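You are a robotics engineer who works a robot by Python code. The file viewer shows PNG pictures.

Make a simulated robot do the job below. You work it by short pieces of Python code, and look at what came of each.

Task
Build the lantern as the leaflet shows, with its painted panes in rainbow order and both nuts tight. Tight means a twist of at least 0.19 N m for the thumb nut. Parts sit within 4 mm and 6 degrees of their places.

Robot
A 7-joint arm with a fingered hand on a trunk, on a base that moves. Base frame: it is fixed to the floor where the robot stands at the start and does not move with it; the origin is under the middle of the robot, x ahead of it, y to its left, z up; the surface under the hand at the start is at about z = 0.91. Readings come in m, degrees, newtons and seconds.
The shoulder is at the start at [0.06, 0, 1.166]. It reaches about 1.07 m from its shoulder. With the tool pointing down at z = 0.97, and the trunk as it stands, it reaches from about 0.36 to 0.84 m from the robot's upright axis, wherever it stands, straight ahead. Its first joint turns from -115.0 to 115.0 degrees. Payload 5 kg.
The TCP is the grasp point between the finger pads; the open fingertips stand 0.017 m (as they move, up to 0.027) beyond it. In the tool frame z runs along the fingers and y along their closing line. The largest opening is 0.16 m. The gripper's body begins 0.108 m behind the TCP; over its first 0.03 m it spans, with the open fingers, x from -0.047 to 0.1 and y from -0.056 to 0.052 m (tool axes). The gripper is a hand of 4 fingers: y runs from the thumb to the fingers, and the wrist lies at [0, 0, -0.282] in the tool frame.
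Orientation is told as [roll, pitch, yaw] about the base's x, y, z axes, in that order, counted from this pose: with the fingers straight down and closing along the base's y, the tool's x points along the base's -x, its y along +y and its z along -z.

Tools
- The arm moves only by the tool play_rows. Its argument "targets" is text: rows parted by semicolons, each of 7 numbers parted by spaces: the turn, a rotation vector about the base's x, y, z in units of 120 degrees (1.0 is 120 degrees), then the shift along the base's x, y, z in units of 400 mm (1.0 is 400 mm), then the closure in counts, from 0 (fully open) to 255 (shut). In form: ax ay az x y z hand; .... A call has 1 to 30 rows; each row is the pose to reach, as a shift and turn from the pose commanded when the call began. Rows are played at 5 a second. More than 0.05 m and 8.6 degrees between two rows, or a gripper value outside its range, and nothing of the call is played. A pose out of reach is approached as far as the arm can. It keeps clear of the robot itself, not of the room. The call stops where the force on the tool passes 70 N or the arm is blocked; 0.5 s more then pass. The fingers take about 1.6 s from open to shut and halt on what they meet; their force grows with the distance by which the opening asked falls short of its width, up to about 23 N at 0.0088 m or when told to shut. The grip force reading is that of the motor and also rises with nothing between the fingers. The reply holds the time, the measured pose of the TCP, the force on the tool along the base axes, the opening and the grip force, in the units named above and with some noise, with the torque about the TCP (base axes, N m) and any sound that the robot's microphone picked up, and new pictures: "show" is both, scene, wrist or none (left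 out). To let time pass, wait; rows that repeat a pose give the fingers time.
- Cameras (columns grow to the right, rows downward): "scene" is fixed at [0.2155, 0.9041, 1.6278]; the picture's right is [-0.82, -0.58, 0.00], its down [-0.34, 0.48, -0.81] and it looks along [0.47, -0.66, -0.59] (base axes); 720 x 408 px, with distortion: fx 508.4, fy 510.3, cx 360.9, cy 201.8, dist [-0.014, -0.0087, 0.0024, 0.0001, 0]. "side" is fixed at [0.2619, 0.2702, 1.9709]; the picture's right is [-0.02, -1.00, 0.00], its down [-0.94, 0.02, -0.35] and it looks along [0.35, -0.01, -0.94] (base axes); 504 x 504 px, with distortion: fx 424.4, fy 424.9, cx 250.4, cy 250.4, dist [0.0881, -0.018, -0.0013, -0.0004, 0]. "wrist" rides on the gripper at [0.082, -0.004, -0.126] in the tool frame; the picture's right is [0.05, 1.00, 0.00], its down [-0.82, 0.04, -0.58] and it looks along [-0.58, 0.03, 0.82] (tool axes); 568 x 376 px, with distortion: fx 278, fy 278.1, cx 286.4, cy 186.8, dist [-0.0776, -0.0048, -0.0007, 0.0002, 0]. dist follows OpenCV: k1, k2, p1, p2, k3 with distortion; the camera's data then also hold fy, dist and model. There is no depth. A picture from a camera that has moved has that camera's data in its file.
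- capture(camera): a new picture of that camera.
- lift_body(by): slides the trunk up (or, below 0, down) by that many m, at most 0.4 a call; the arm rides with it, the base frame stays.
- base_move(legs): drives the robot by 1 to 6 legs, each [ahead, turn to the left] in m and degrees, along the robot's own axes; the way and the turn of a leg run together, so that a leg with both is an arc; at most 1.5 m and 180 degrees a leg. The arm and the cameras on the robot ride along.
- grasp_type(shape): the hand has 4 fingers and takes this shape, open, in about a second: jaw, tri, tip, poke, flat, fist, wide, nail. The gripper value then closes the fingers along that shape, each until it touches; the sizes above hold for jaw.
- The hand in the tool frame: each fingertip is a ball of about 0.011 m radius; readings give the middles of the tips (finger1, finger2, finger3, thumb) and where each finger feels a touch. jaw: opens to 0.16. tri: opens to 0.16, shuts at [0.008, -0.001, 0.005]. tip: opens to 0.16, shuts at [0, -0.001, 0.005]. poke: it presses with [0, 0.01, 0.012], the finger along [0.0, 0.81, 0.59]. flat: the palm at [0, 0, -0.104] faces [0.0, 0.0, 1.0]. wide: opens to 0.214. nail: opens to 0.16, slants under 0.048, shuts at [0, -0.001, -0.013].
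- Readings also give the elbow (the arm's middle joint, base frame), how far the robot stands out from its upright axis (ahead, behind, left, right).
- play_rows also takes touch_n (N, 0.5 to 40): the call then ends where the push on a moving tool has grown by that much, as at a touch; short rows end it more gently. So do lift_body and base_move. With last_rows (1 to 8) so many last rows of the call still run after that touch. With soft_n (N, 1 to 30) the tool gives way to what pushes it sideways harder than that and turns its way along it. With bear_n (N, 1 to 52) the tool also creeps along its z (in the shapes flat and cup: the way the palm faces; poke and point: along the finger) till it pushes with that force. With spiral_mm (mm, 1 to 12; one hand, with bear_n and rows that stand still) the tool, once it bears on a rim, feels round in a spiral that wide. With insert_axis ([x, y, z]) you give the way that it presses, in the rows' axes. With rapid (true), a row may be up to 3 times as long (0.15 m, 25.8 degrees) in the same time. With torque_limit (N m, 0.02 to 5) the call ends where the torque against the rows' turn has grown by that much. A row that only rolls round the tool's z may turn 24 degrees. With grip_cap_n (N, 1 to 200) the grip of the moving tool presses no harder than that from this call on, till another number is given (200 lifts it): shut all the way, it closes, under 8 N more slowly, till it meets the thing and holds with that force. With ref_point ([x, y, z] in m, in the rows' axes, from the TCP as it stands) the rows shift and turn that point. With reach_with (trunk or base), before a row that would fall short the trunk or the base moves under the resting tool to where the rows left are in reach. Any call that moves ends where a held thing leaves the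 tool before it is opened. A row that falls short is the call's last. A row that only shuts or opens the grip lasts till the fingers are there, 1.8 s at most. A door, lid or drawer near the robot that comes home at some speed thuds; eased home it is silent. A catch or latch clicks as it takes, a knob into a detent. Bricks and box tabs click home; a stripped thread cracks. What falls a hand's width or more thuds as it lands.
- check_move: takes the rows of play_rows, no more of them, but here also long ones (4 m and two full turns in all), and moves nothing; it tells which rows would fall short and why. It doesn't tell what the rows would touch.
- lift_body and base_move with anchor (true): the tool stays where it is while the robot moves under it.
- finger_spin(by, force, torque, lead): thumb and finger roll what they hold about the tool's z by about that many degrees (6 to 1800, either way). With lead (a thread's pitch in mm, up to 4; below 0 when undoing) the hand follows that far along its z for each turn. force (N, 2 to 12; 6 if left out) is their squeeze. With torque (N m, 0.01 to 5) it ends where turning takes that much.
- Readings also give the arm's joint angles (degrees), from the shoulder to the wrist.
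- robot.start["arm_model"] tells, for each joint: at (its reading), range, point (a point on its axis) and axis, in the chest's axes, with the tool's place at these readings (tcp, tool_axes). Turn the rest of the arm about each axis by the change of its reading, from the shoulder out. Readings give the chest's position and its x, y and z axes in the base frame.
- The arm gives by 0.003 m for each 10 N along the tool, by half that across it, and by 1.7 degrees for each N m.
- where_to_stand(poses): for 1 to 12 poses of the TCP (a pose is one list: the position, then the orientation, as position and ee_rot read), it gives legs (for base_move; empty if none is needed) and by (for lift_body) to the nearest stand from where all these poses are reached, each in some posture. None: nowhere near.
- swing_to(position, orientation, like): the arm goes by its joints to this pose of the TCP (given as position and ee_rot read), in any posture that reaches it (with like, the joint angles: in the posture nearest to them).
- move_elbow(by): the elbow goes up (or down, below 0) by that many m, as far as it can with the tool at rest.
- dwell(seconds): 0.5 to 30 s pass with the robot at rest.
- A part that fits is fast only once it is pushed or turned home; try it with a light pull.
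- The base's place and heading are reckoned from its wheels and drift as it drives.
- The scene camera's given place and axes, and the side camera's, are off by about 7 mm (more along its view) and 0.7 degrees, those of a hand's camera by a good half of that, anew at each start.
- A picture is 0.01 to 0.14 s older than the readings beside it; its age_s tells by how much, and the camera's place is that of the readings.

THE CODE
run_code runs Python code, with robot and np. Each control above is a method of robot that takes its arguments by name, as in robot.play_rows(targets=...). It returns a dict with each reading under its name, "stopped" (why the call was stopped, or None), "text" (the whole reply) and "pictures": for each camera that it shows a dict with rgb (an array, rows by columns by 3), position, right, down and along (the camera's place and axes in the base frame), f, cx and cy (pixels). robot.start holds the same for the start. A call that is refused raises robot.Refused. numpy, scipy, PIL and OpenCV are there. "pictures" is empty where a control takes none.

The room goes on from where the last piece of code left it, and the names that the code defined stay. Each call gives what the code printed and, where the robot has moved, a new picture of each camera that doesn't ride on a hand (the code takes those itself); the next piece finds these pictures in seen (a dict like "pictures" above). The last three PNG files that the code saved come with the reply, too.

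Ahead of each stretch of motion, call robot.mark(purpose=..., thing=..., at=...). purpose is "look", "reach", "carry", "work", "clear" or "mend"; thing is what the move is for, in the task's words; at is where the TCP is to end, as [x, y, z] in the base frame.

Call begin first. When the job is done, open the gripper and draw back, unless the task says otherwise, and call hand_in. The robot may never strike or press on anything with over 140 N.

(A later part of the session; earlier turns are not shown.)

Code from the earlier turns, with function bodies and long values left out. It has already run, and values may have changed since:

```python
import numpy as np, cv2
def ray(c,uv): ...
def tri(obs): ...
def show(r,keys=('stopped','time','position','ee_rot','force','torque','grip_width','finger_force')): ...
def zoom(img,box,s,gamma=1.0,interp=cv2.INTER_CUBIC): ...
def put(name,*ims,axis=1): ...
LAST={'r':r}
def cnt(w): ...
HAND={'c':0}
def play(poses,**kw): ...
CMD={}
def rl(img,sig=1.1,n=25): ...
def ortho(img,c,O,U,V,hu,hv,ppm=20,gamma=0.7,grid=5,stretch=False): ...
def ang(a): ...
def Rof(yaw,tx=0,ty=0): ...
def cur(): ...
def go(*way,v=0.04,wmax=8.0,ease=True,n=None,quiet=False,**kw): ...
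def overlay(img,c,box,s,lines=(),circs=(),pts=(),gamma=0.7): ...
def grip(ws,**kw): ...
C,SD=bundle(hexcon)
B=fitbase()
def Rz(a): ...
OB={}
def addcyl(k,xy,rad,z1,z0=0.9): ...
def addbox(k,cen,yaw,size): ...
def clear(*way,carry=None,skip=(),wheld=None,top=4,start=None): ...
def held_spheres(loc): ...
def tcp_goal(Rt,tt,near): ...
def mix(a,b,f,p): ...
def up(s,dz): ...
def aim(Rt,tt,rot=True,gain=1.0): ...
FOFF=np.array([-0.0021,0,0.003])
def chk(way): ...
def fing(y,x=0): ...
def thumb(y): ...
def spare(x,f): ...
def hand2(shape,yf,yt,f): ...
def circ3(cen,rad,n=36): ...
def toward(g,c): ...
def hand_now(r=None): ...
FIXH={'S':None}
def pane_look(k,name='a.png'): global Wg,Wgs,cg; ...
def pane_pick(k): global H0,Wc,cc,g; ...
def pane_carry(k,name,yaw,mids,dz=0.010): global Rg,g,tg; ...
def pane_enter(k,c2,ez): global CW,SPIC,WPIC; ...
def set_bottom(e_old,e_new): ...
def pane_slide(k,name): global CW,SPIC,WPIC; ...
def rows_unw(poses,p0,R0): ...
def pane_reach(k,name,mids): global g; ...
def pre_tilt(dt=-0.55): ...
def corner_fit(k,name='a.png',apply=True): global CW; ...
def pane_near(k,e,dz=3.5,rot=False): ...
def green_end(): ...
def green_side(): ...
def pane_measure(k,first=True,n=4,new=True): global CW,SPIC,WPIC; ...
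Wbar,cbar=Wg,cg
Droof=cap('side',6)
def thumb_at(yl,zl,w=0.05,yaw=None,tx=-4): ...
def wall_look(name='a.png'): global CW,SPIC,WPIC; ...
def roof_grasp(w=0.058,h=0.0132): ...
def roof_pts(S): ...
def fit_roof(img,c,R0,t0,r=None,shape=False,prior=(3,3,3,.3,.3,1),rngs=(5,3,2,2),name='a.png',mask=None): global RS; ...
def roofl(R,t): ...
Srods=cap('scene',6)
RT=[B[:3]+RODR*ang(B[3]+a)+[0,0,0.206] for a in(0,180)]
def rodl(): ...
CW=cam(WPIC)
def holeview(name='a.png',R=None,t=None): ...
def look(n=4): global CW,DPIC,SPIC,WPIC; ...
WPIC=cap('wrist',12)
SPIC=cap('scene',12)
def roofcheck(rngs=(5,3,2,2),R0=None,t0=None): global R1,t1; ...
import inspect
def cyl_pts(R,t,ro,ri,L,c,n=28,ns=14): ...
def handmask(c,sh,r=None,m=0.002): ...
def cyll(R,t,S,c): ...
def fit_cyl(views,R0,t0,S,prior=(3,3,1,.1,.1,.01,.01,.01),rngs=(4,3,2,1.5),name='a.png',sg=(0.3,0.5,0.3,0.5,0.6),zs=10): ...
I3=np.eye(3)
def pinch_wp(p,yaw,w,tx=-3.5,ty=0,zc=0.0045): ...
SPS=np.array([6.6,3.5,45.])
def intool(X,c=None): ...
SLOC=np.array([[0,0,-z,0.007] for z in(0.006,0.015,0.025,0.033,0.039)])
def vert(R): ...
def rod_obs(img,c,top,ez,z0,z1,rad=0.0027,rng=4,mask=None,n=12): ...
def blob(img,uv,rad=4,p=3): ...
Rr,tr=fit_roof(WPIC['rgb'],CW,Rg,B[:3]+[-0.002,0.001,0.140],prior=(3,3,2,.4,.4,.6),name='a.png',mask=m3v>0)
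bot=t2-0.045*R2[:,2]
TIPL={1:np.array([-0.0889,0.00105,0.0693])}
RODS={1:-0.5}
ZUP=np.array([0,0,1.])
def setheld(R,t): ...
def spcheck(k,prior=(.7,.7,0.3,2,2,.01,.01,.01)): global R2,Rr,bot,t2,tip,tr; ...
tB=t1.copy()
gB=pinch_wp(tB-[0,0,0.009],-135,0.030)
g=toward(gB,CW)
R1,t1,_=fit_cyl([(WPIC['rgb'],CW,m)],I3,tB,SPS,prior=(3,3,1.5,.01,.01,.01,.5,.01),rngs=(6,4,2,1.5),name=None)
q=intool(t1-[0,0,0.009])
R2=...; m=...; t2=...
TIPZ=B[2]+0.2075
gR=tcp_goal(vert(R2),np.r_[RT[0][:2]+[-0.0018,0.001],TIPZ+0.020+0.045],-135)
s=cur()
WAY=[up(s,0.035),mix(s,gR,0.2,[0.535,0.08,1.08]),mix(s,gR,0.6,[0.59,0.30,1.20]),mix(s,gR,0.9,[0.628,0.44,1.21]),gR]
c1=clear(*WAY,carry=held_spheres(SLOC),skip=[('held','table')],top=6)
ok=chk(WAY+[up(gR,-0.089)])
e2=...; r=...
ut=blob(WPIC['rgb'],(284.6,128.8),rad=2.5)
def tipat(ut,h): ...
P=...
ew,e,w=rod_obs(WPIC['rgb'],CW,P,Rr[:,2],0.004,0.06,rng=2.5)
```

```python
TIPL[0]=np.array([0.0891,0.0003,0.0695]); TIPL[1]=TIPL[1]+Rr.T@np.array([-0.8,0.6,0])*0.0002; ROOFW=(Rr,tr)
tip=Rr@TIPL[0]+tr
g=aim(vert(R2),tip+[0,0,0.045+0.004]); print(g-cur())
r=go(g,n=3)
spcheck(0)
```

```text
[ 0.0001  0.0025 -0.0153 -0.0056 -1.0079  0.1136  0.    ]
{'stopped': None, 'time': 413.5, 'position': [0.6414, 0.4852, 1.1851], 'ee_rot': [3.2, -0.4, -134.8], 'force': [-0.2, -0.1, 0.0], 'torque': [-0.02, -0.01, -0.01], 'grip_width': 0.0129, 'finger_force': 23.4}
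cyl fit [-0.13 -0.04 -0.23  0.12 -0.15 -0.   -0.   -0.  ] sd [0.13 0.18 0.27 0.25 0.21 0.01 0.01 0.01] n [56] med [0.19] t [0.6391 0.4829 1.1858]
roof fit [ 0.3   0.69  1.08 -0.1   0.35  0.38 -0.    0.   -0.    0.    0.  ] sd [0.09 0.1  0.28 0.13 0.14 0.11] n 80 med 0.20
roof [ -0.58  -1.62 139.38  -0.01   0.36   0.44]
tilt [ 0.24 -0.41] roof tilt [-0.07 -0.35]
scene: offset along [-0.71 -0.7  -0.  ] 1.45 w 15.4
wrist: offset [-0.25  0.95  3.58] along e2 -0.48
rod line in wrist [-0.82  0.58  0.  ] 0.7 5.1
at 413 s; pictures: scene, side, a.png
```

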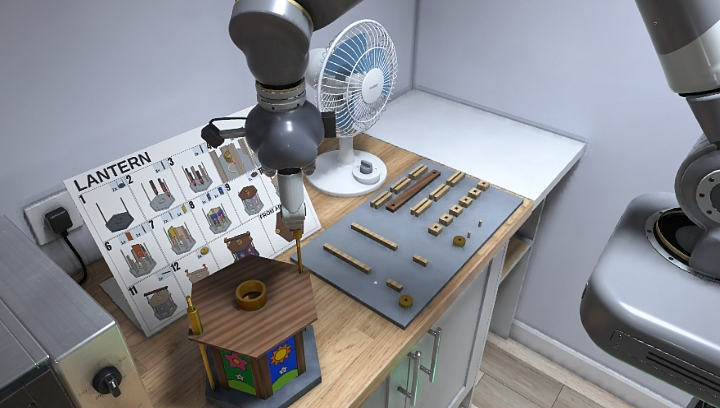

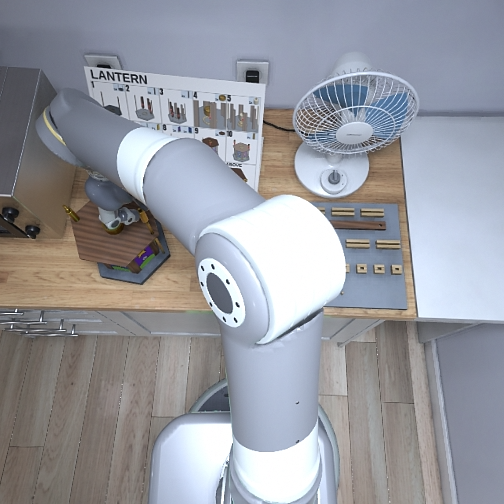

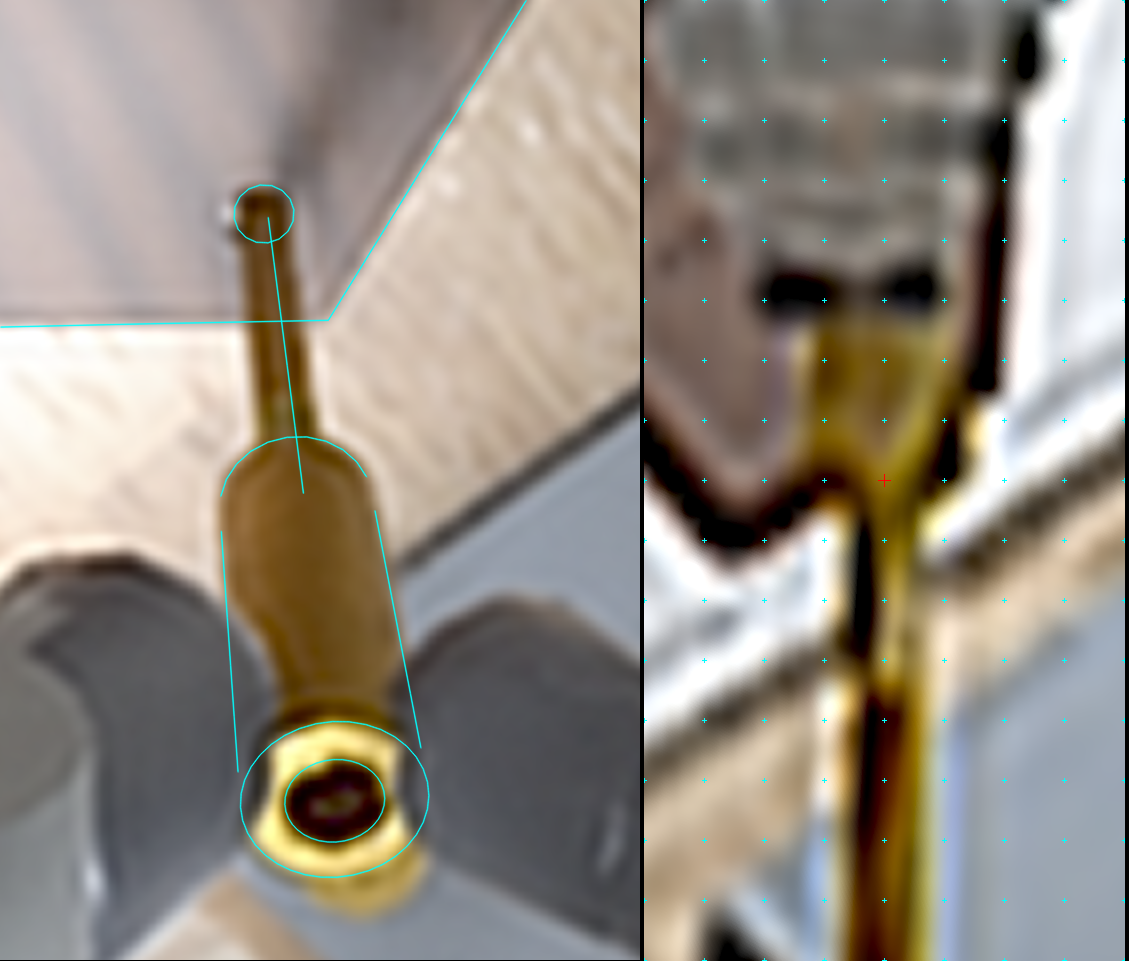

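```python
s=cur()
dz=np.cumsum([2,2,2,3,4,4,3,3,4,5,5,5,5,5,5,5,4,3,2,2,1.5])*1e-3
r=play([(s[:3]-[0,0,d],CMD['R'],s[6]) for d in dz],touch_n=3); show(r)
spcheck(0)
```

```text
{'stopped': "stopped in row 21: the force on the tool changed by as much as was asked; the commanded pose now lies on the row's line, as far along as the tool got", 'time': 418.3, 'position': [0.6418, 0.4856, 1.1133], 'ee_rot': [3.3, -0.3, -134.8], 'force': [0.4, 0.0, 1.4], 'torque': [0.0, -0.06, -0.03], 'grip_width': 0.0133, 'finger_force': 22.8}
cyl fit [-0.39 -0.47  0.09 -0.05 -0.57  0.    0.   -0.  ] sd [0.15 0.19 0.28 0.24 0.22 0.01 0.01 0.01] n [43] med [0.19] t [0.638 0.483 1.112]
roof fit [ 0.81  0.22 -0.48 -0.18  0.   -0.11 -0.    0.   -0.    0.    0.  ] sd [0.06 0.07 0.14 0.07 0.1  0.08] n 77 med 0.21
roof [ -0.07  -2.09 137.82  -0.09   0.01  -0.04]
tilt [-0.33 -0.39] roof tilt [ 0.08 -0.03]
scene: offset along [-0.72 -0.69 -0.01] 0.21 w 13.7
wrist: offset [  0.18   0.82 -69.15] along e2 -0.71
rod line in wrist [-0.81  0.58  0.  ] 0.06 6.4
at 418 s; pictures: scene, side, a.png
```

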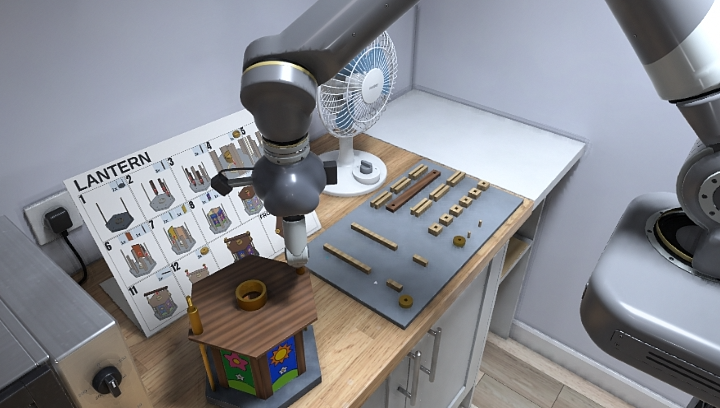

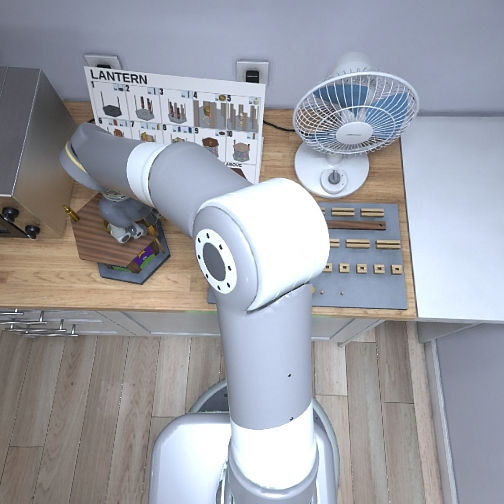

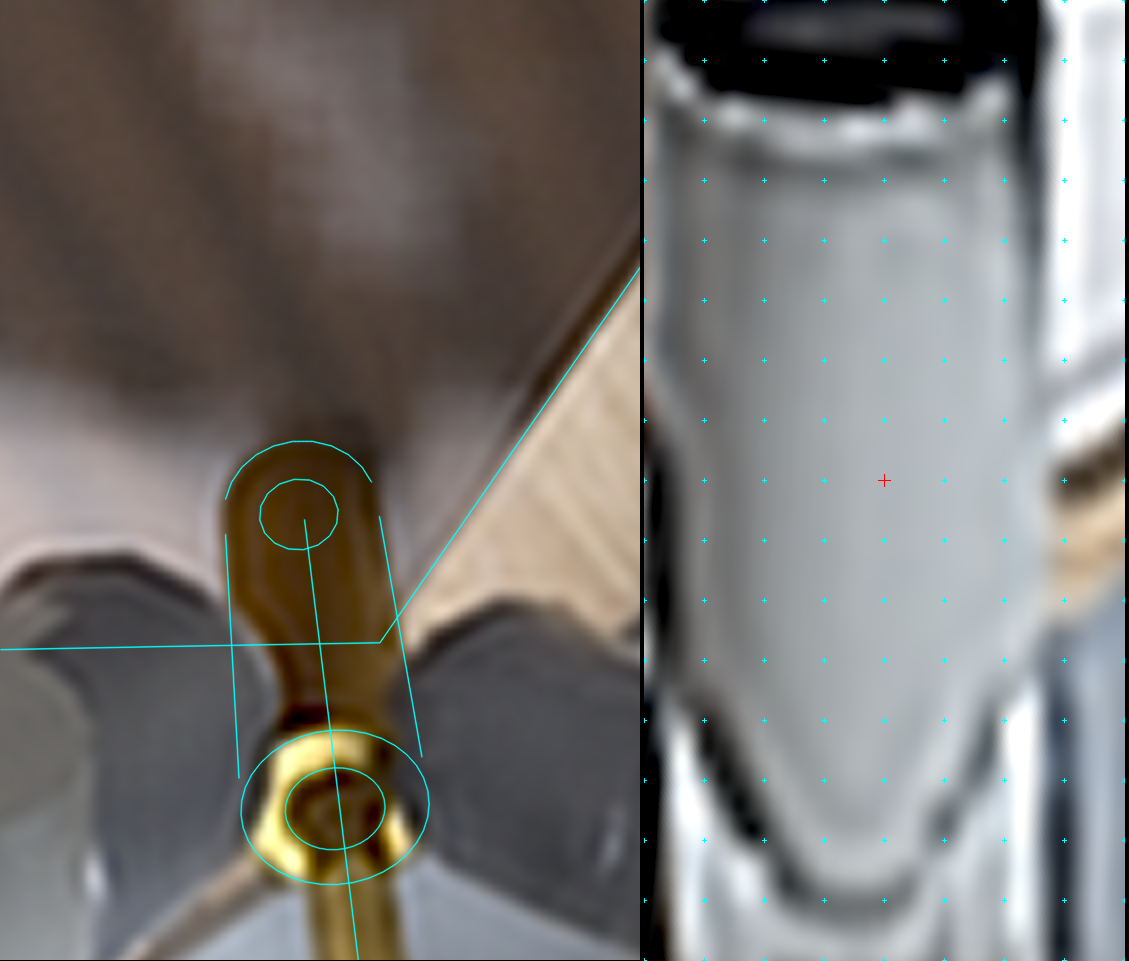

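```python
def barl(R,t,S):
    L,W,H,hx,hr=np.array(S)*1e-3; P=np.array([[-L/2,-W/2],[L/2,-W/2],[L/2,W/2],[-L/2,W/2],[-L/2,-W/2]])
    out=[np.c_[P,np.full(5,z)] for z in(0,-H)]+[circ3([x,0,0],hr,16) for x in(-hx,hx)]
    return [o@R.T+t for o in out]
BS=np.array([200,23,10.5,88.7,3.6]); Rb=Rz(-93.4); tb=np.array([0.70575,-0.001,0.9305])
put('a.png',overlay(rl(SPIC['rgb']),C['S'],(370,155,460,225),10,[]),overlay(rl(SPIC['rgb']),C['S'],(370,155,460,225),10,barl(Rb,tb,BS)))
put('b.png',overlay(rl(Wbar['rgb']),cbar,(270,20,410,270),4.5,[]),overlay(rl(Wbar['rgb']),cbar,(270,20,410,270),4.5,barl(Rb,tb,BS)))
put('c.png',overlay(rl(Droof['rgb']),C['D'],(295,200,410,255),8,[]),overlay(rl(Droof['rgb']),C['D'],(295,200,410,255),8,barl(Rb,tb,BS)))
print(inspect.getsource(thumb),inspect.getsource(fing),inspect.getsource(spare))
```

```text
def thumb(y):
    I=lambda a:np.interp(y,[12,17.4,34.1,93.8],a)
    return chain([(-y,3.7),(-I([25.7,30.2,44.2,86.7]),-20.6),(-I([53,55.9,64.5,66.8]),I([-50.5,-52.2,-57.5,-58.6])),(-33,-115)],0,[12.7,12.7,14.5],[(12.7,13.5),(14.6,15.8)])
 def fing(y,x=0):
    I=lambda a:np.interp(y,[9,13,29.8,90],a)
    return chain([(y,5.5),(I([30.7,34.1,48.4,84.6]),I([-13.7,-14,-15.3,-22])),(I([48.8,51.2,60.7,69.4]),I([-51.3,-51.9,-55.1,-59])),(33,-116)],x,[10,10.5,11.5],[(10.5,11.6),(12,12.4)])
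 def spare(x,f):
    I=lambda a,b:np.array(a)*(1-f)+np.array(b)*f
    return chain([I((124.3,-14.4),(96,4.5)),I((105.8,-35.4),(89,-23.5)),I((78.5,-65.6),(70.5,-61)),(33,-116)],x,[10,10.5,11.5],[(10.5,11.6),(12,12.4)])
at 418 s; pictures: a.png, b.png, c.png
```

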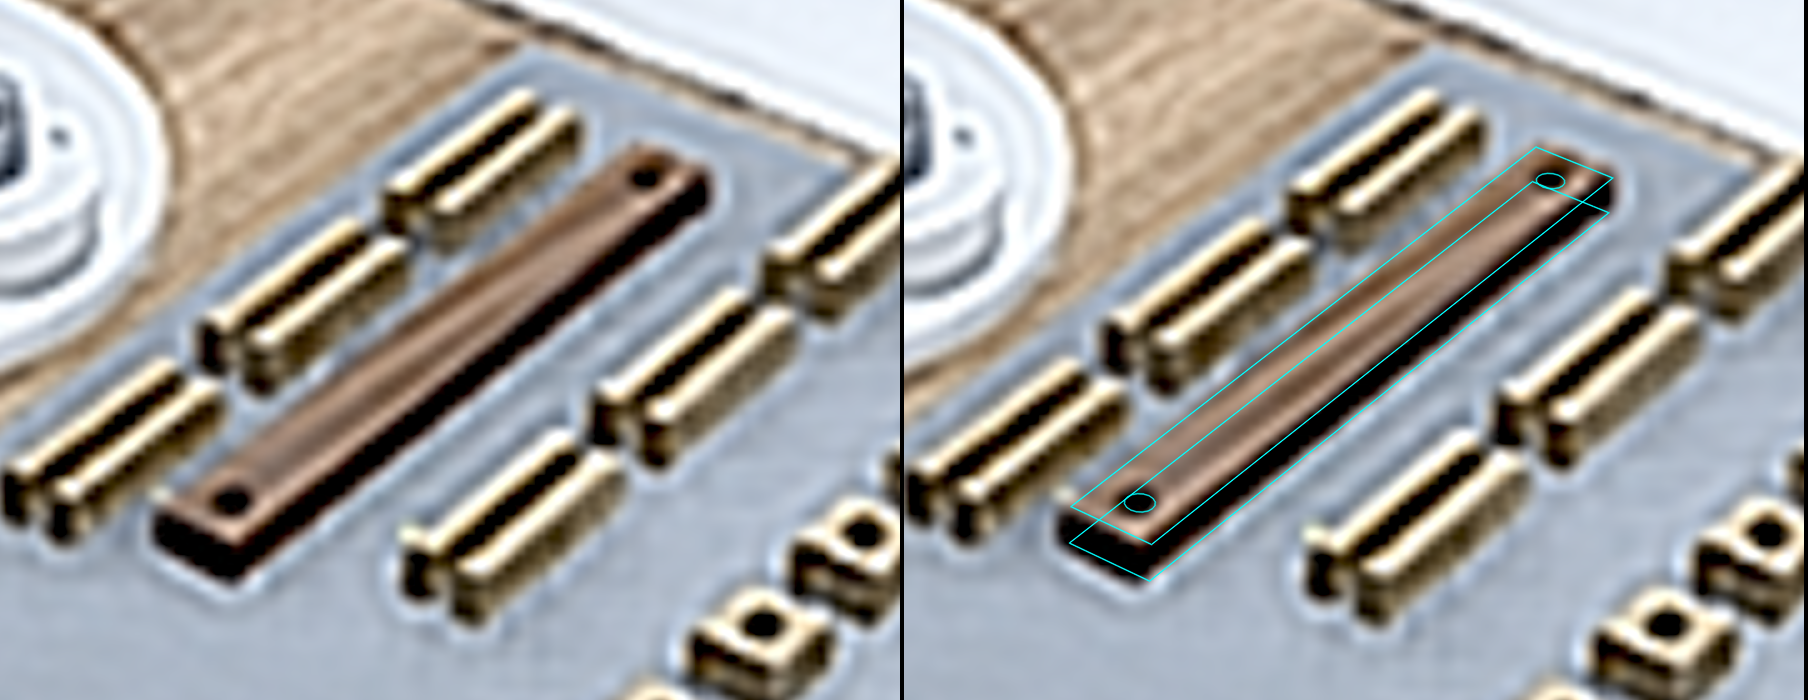

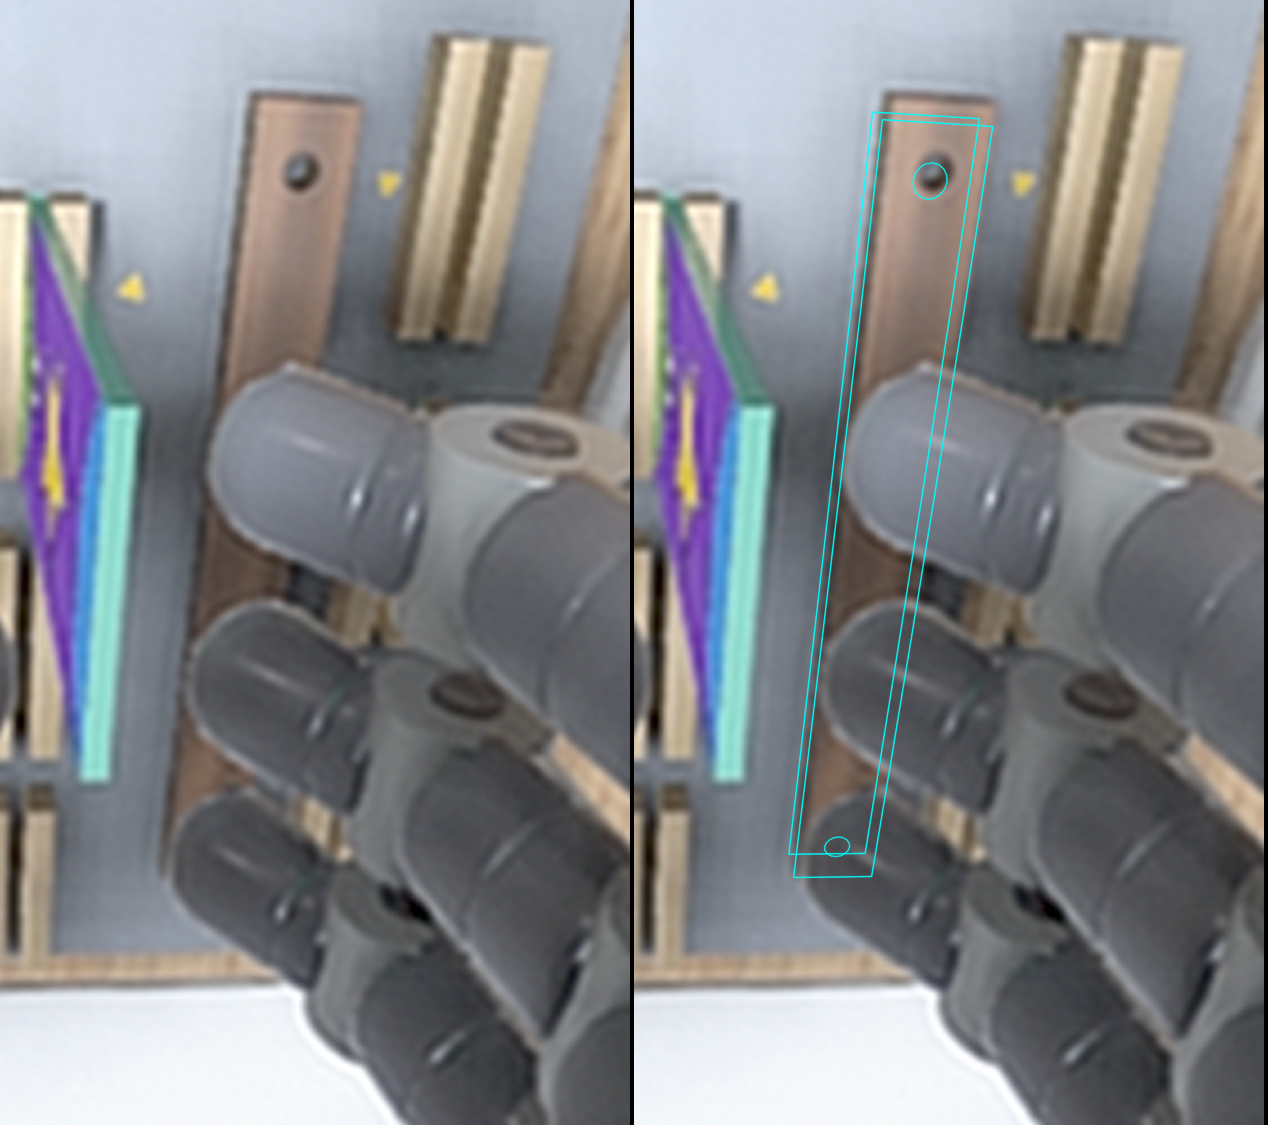

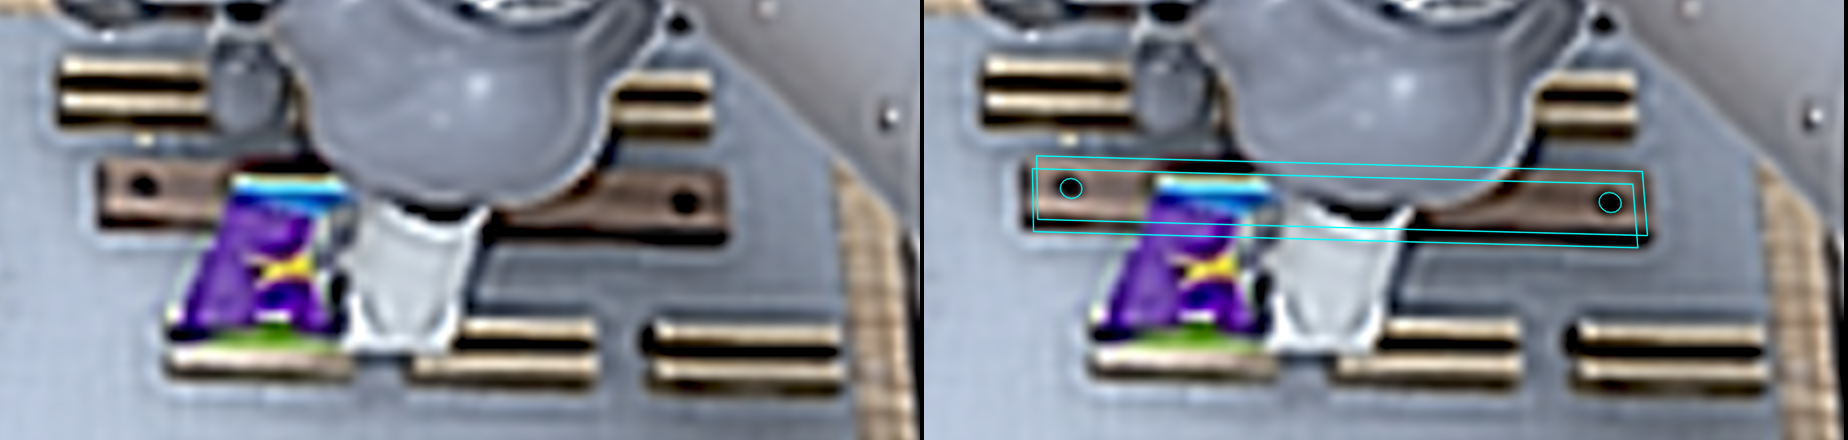

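```python
ex=ang(-93.4); ey=ang(-3.4)
ims=[]
for z in(0.9305,0.920):
    ims.append(ortho(rl(Wbar['rgb']),cbar,np.r_[tb[:2]-0.06*ex[:2],z],ey,-ex,70,65,ppm=6.5,grid=10))
put('a.png',*ims)
ims=[]
for z in(0.9305,):
    ims.append(ortho(rl(SPIC['rgb']),C['S'],np.r_[tb[:2],z],ex,ey,150,75,ppm=6,grid=10))
put('b.png',*ims)
```

```text
at 418 s; pictures: a.png, b.png
```

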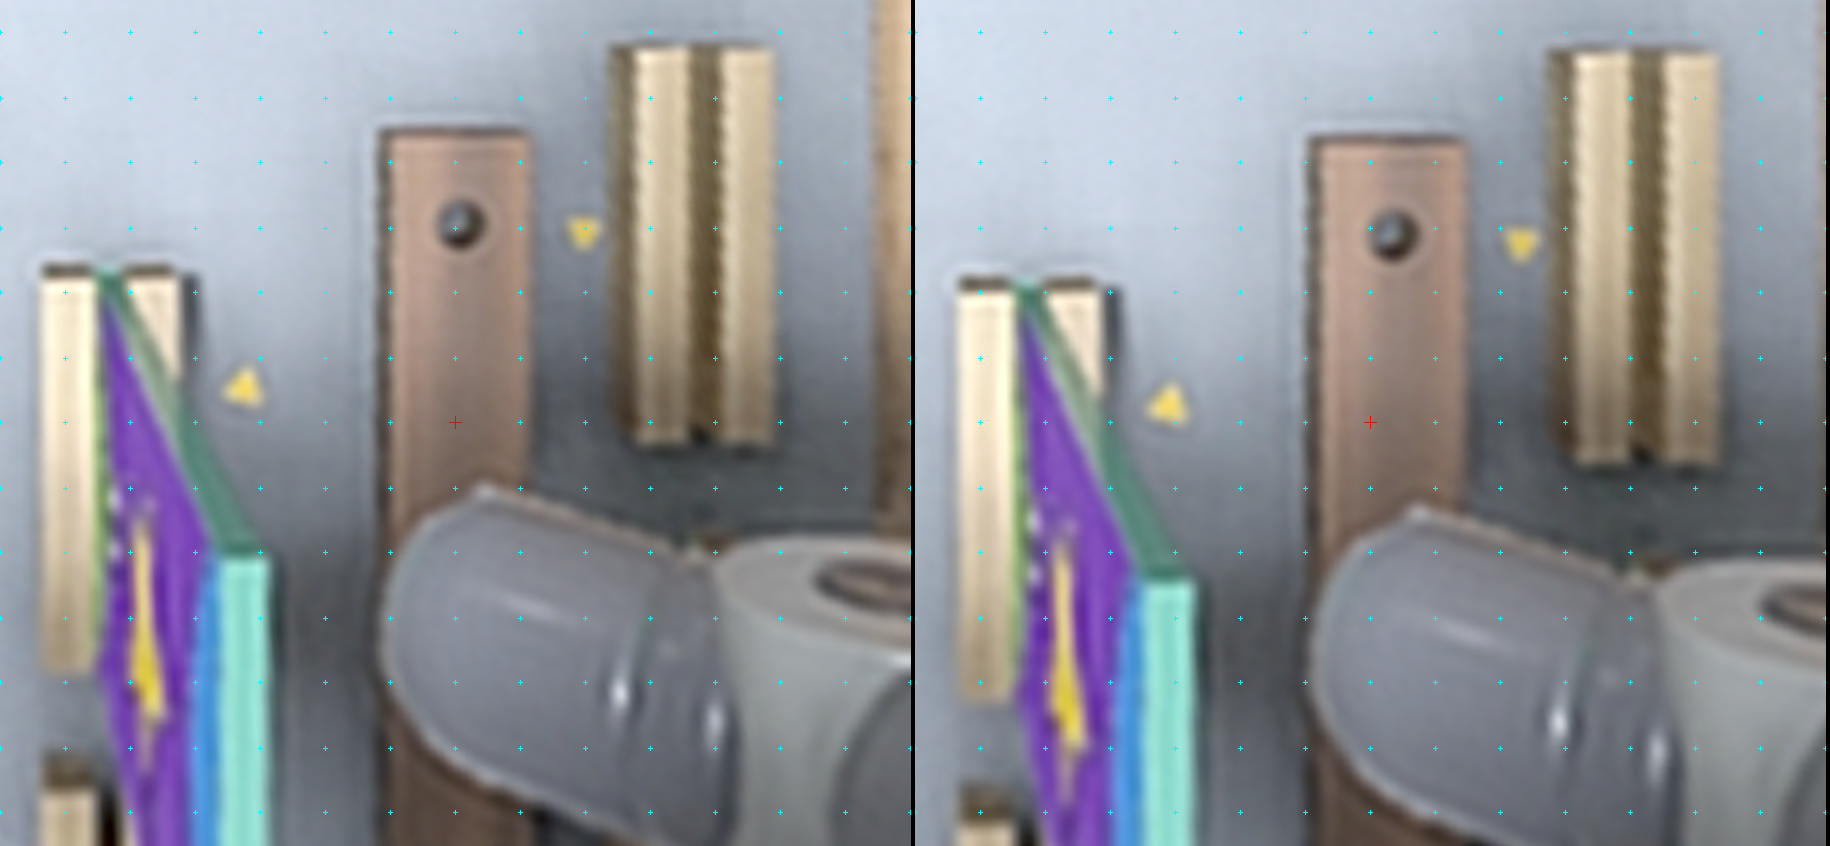

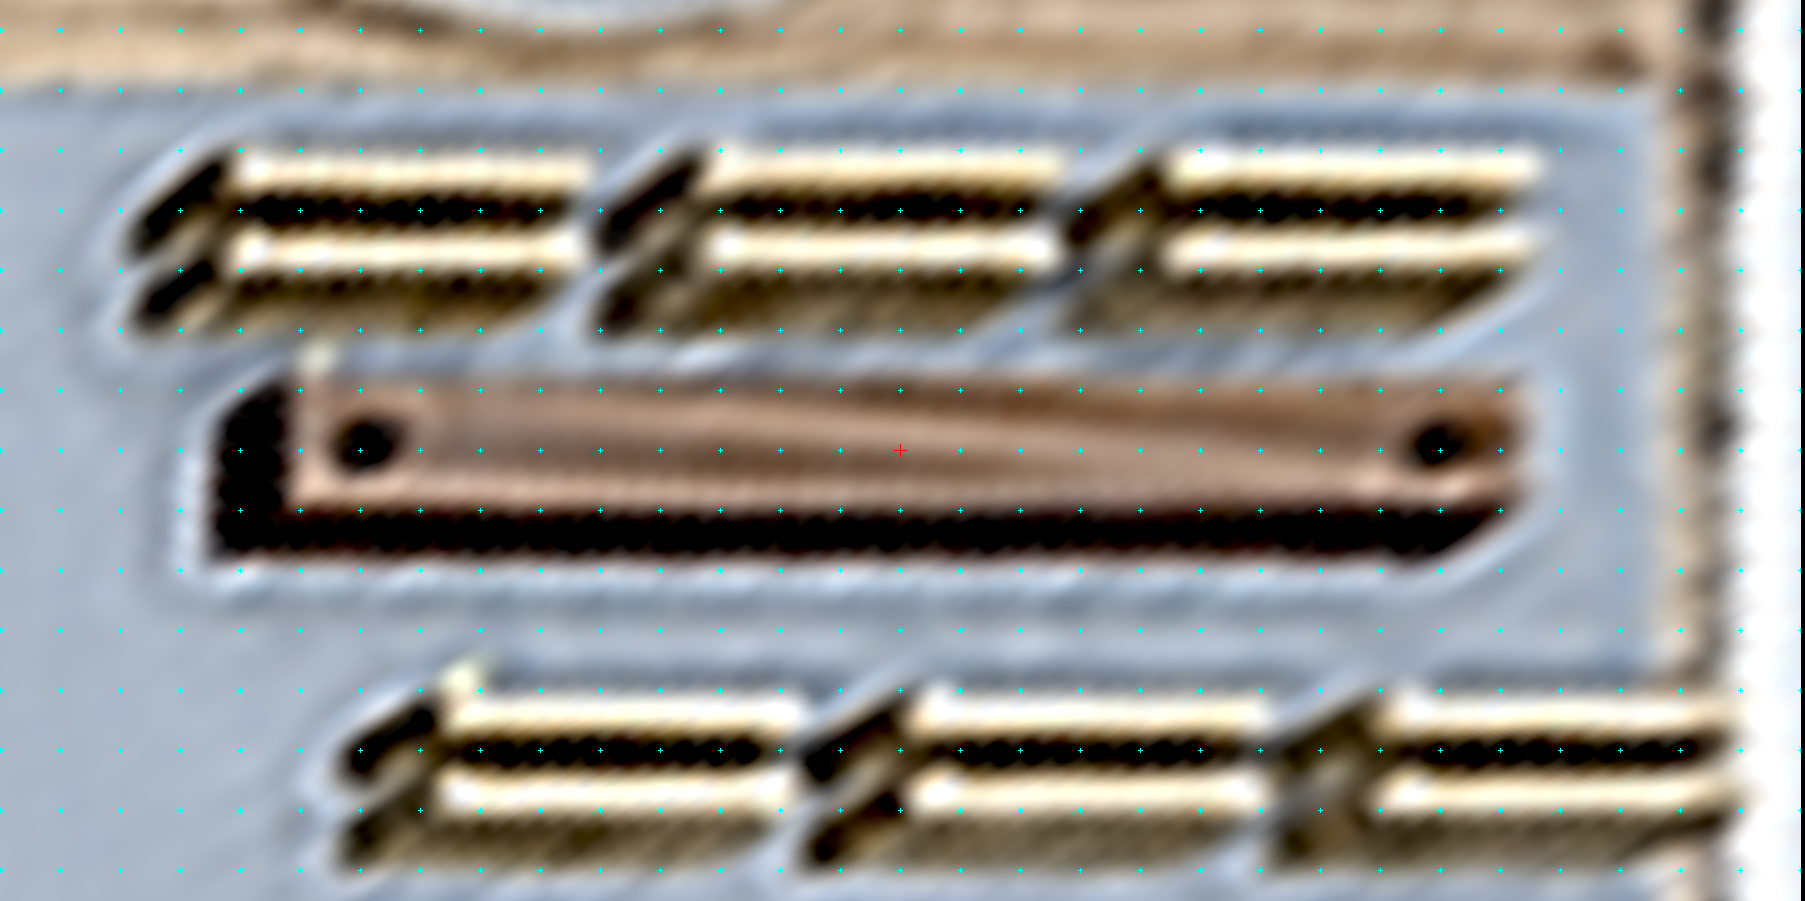

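```python
addcyl('sp0',RT[0][:2],0.0067,B[2]+0.184,B[2]+0.139); FIXH['S']=None
BS=np.array([206,22,10,88.7,3.6]); tb=np.r_[(np.array([0.70575,-0.001,0])+0.001*ey)[:2],0.930]
addbox('bar',tb-[0,0,0.005],-93.4,[0.206,0.022,0.010])
PH=[]
for s_,u_ in((-85,37),(-6,37),(72,37),(-50,-54),(28,-54),(107,-54)):
    cen=tb+1e-3*(s_*ex+u_*ey); cen[2]=0.926; PH.append(cen); addbox('ph%d'%(len(PH)-1),cen,-93.4,[0.060,0.021,0.012])
def boxl(cen,yaw,size):
    a,b,h=np.array(size)/2; P=np.array([[-a,-b],[a,-b],[a,b],[-a,b],[-a,-b]]); return [np.c_[P,np.full(5,z)]@Rz(yaw).T+cen for z in(h,-h)]
HL=lambda R=I3,d=np.zeros(3):sum([boxl(c_+d,-93.4,[0.060,0.021,0.012])[:1] for c_ in PH],[])
put('a.png',overlay(rl(SPIC['rgb']),C['S'],(330,140,480,230),10,barl(Rb,tb,BS)+HL()))
kn,_=tri([(C['S'],np.array([365,164.])),(C['D'],np.array([336,175.]))]); print('fan knob',kn,_)
addcyl('fanknob',kn[:2],0.032,kn[2]+0.004)
gP=np.r_[tb+1e-3*(-11*ex-8.5*ey)+[0,0,0.0185+0.002],-93.4,-1,0,cnt(0.033)]; gP[:3]-=Rof(*gP[3:6])@np.array([FOFF[0],0,0]); print(gP)
s=cur(); s[6]=cnt(0.030); w1=up(s,0.055); w1b=mix(s,gP,0.05,[0.645,0.465,1.18]); w1b[6]=s[6]
clear(w1,w1b,start=s)
FIXH['S']=hand2('jaw',90,93,0); clear(up(w1b,0.001),start=w1b)
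WAY=[mix(s,gP,0.55,[0.675,0.27,1.15]),mix(s,gP,0.95,[0.695,0.05,1.03]),up(gP,0.03)]
clear(*WAY[:1],start=w1b); FIXH['S']=hand2('jaw',50,53,0); clear(*WAY[1:2],start=WAY[0]);FIXH['S']=hand2('jaw',27,29.5,0); clear(WAY[2],start=WAY[1]); clear(gP,start=WAY[2],top=8); FIXH['S']=None; chk([w1,w1b]+WAY+[up(gP,-0.006)])
```

```text
fan knob [0.8371 0.0206 0.9611] [ 0.2997  0.174  -0.116  -0.3535]
[  0.699    0.0125   0.9505 -93.4     -1.       0.     202.    ]
clear: hand-sp0 9mm @0.00 [-2.0, 26.0, 8.0]; hand-rod0 12mm @0.00 [-2.0, 26.0, 8.0]; hand-roof 28mm @0.00 [-2.0, -28.0, 7.0]; hand-Lpur 39mm @0.00 [-2.0, -28.0, 7.0]
clear: hand-rod0 68mm @0.00 [-2.0, -93.0, 7.0]; hand-sp0 78mm @0.00 [-2.0, -93.0, 7.0]; hand-roof 88mm @0.00 [-2.0, -93.0, 7.0]; hand-chim 95mm @0.00 [-2.0, -93.0, 7.0]
clear: hand-rod0 52mm @0.20 [-2.0, -93.0, 7.0]; hand-sp0 61mm @0.23 [-2.0, -93.0, 7.0]; hand-roof 82mm @0.17 [-2.0, -93.0, 7.0]; hand-chim 95mm @0.00 [-2.0, -93.0, 7.0]
clear: hand-fan 61mm @0.98 [-2.0, 71.0, -58.0]; hand-fanknob 75mm @0.98 [-2.0, 50.0, 8.0]; hand-ph3 78mm @0.98 [-2.0, -53.0, 7.0]; hand-ph0 80mm @0.98 [28.0, 50.0, 8.0]
clear: hand-ph3 30mm @0.92 [-2.0, -30.0, 7.0]; hand-ph4 30mm @0.92 [-2.0, -30.0, 7.0]; hand-ph1 31mm @0.92 [-2.0, 27.0, 8.0]; hand-bar 33mm @0.92 [28.0, 27.0, 8.0]
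clear: hand-ph3 3mm @0.83 [-2.0, -30.0, 7.0]; hand-ph4 3mm @0.83 [-2.0, -30.0, 7.0]; hand-ph1 3mm @0.83 [-2.0, 27.0, 8.0]; hand-bar 5mm @0.83 [28.0, 27.0, 8.0]; hand-ph0 9mm @0.83 [28.0, 27.0, 8.0]; hand-table 11mm @0.83 [-2.0, -30.0, 7.0]; hand-ph2 16mm @0.83 [-32.0, 27.0, 8.0]; hand-fanknob 47mm @0.83 [28.0, 52.0, -30.0]
every row is in reach
at 418 s; pictures: scene, side, a.png
```

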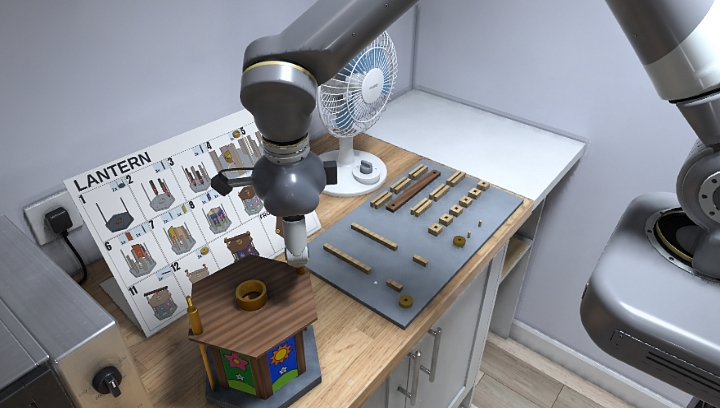

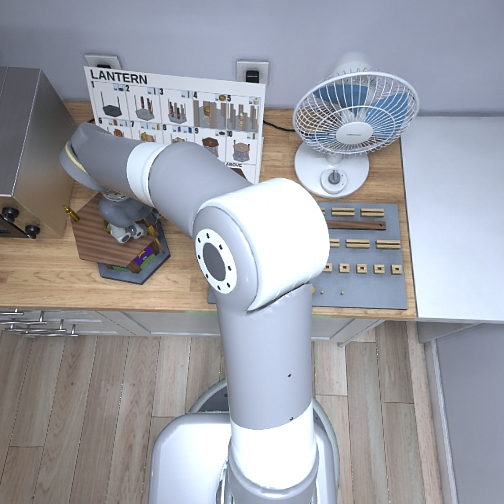

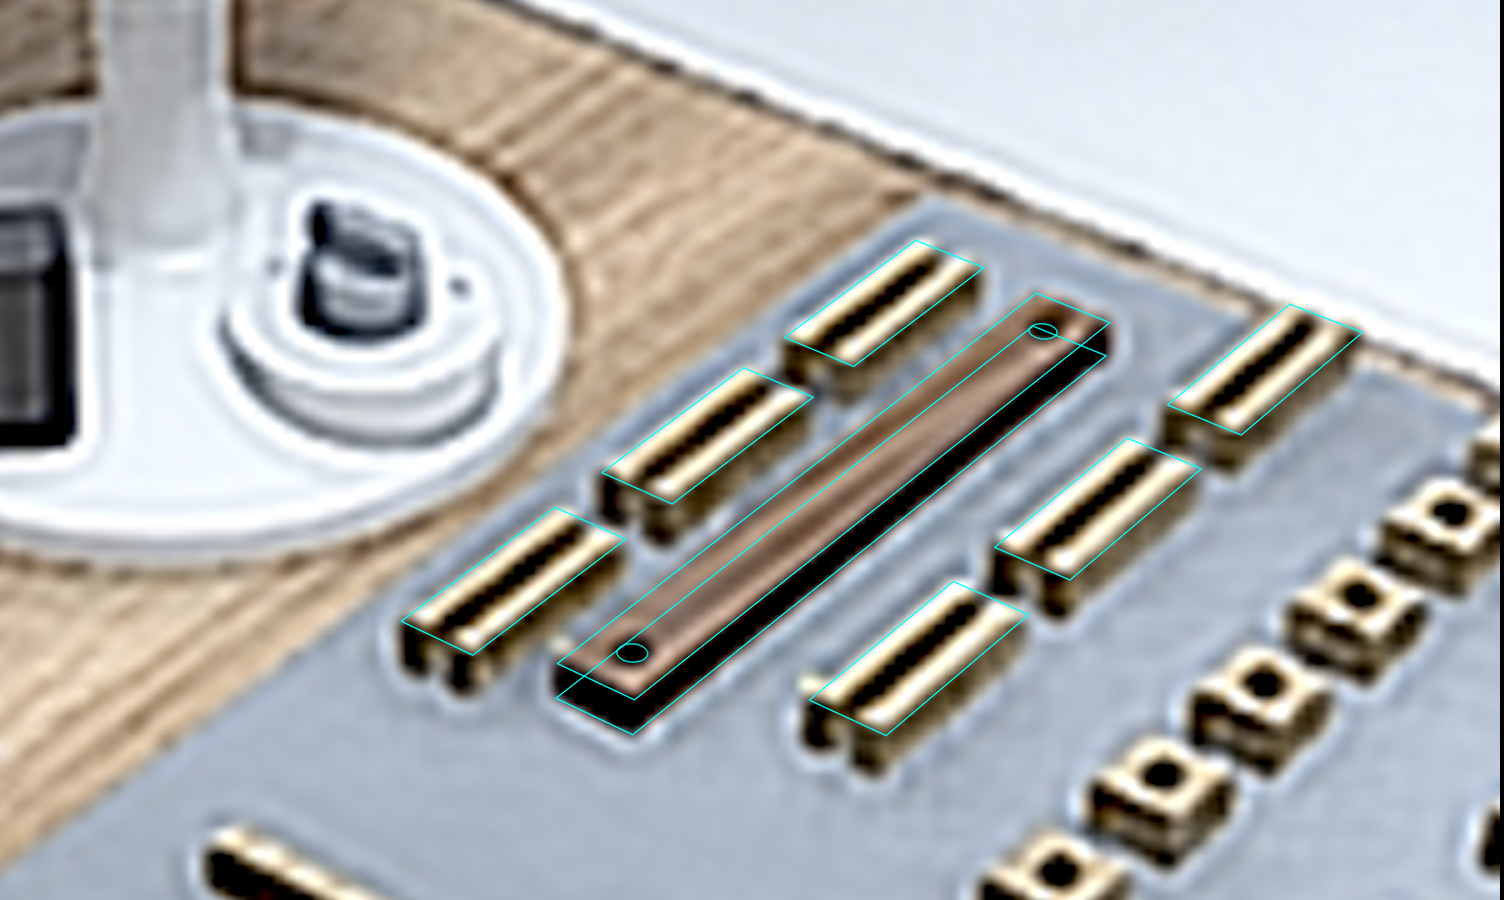

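```python
robot.mark(purpose='clear',thing='spacer',at=[float(v) for v in w1b[:3]])
r=grip([0.030])
r=go(w1,w1b,v=0.03,ease='out')
robot.mark(purpose='reach',thing='bar',at=[float(v) for v in gP[:3]])
r=robot.grasp_type(shape='jaw'); LAST['r']=r; HAND['c']=0; show(r)
r=go(*WAY,v=0.04,ease='soft')
look(8); print(r['fingertips'])
put('a.png',overlay(rl(WPIC['rgb']),CW,(150,0,450,330),4,barl(Rb,tb+[0,0,0.002],BS)+HL(d=np.array([0,0,0.002]))))
put('c.png',overlay(rl(SPIC['rgb']),C['S'],(150,210,350,408),5,rodl()))
```

```text
{'stopped': None, 'time': 419.8, 'position': [0.6419, 0.4857, 1.113], 'ee_rot': [3.2, -0.4, -134.8], 'force': [0.8, 0.3, -0.2], 'torque': [0.0, 0.01, -0.03], 'grip_width': 0.0313, 'finger_force': 0.2}
[[0.0298, 0.1242, -0.0139], [-0.0008, 0.0251, 0.0062], [-0.0304, 0.1218, -0.011], [-0.0011, -0.0273, 0.0044]] {}
{'stopped': None, 'time': 421.4, 'position': [0.6461, 0.4663, 1.1794], 'ee_rot': [3.3, -0.4, -132.9], 'force': [-0.5, -0.4, -0.6], 'torque': [0.02, -0.02, -0.01], 'grip_width': 0.0314, 'finger_force': 0.0}
{'stopped': None, 'time': 422.3, 'position': [0.6462, 0.4664, 1.1792], 'ee_rot': [3.3, -0.5, -132.9], 'force': [-0.7, 1.0, 0.2], 'torque': [0.0, 0.0, -0.01], 'grip_width': 0.1596, 'finger_force': 0.0}
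{'stopped': None, 'time': 426.2, 'position': [0.6994, 0.0123, 0.9795], 'ee_rot': [1.1, 0.0, -93.4], 'force': [0.2, 0.2, 0.3], 'torque': [0.02, -0.02, 0.03], 'grip_width': 0.0333, 'finger_force': 0.2}
[[0.0301, 0.0267, 0.0061], [0.0006, 0.0268, 0.0063], [-0.0297, 0.0271, 0.0062], [-0.0004, -0.0294, 0.0035]]
at 426 s; pictures: scene, side, a.png, c.png
```

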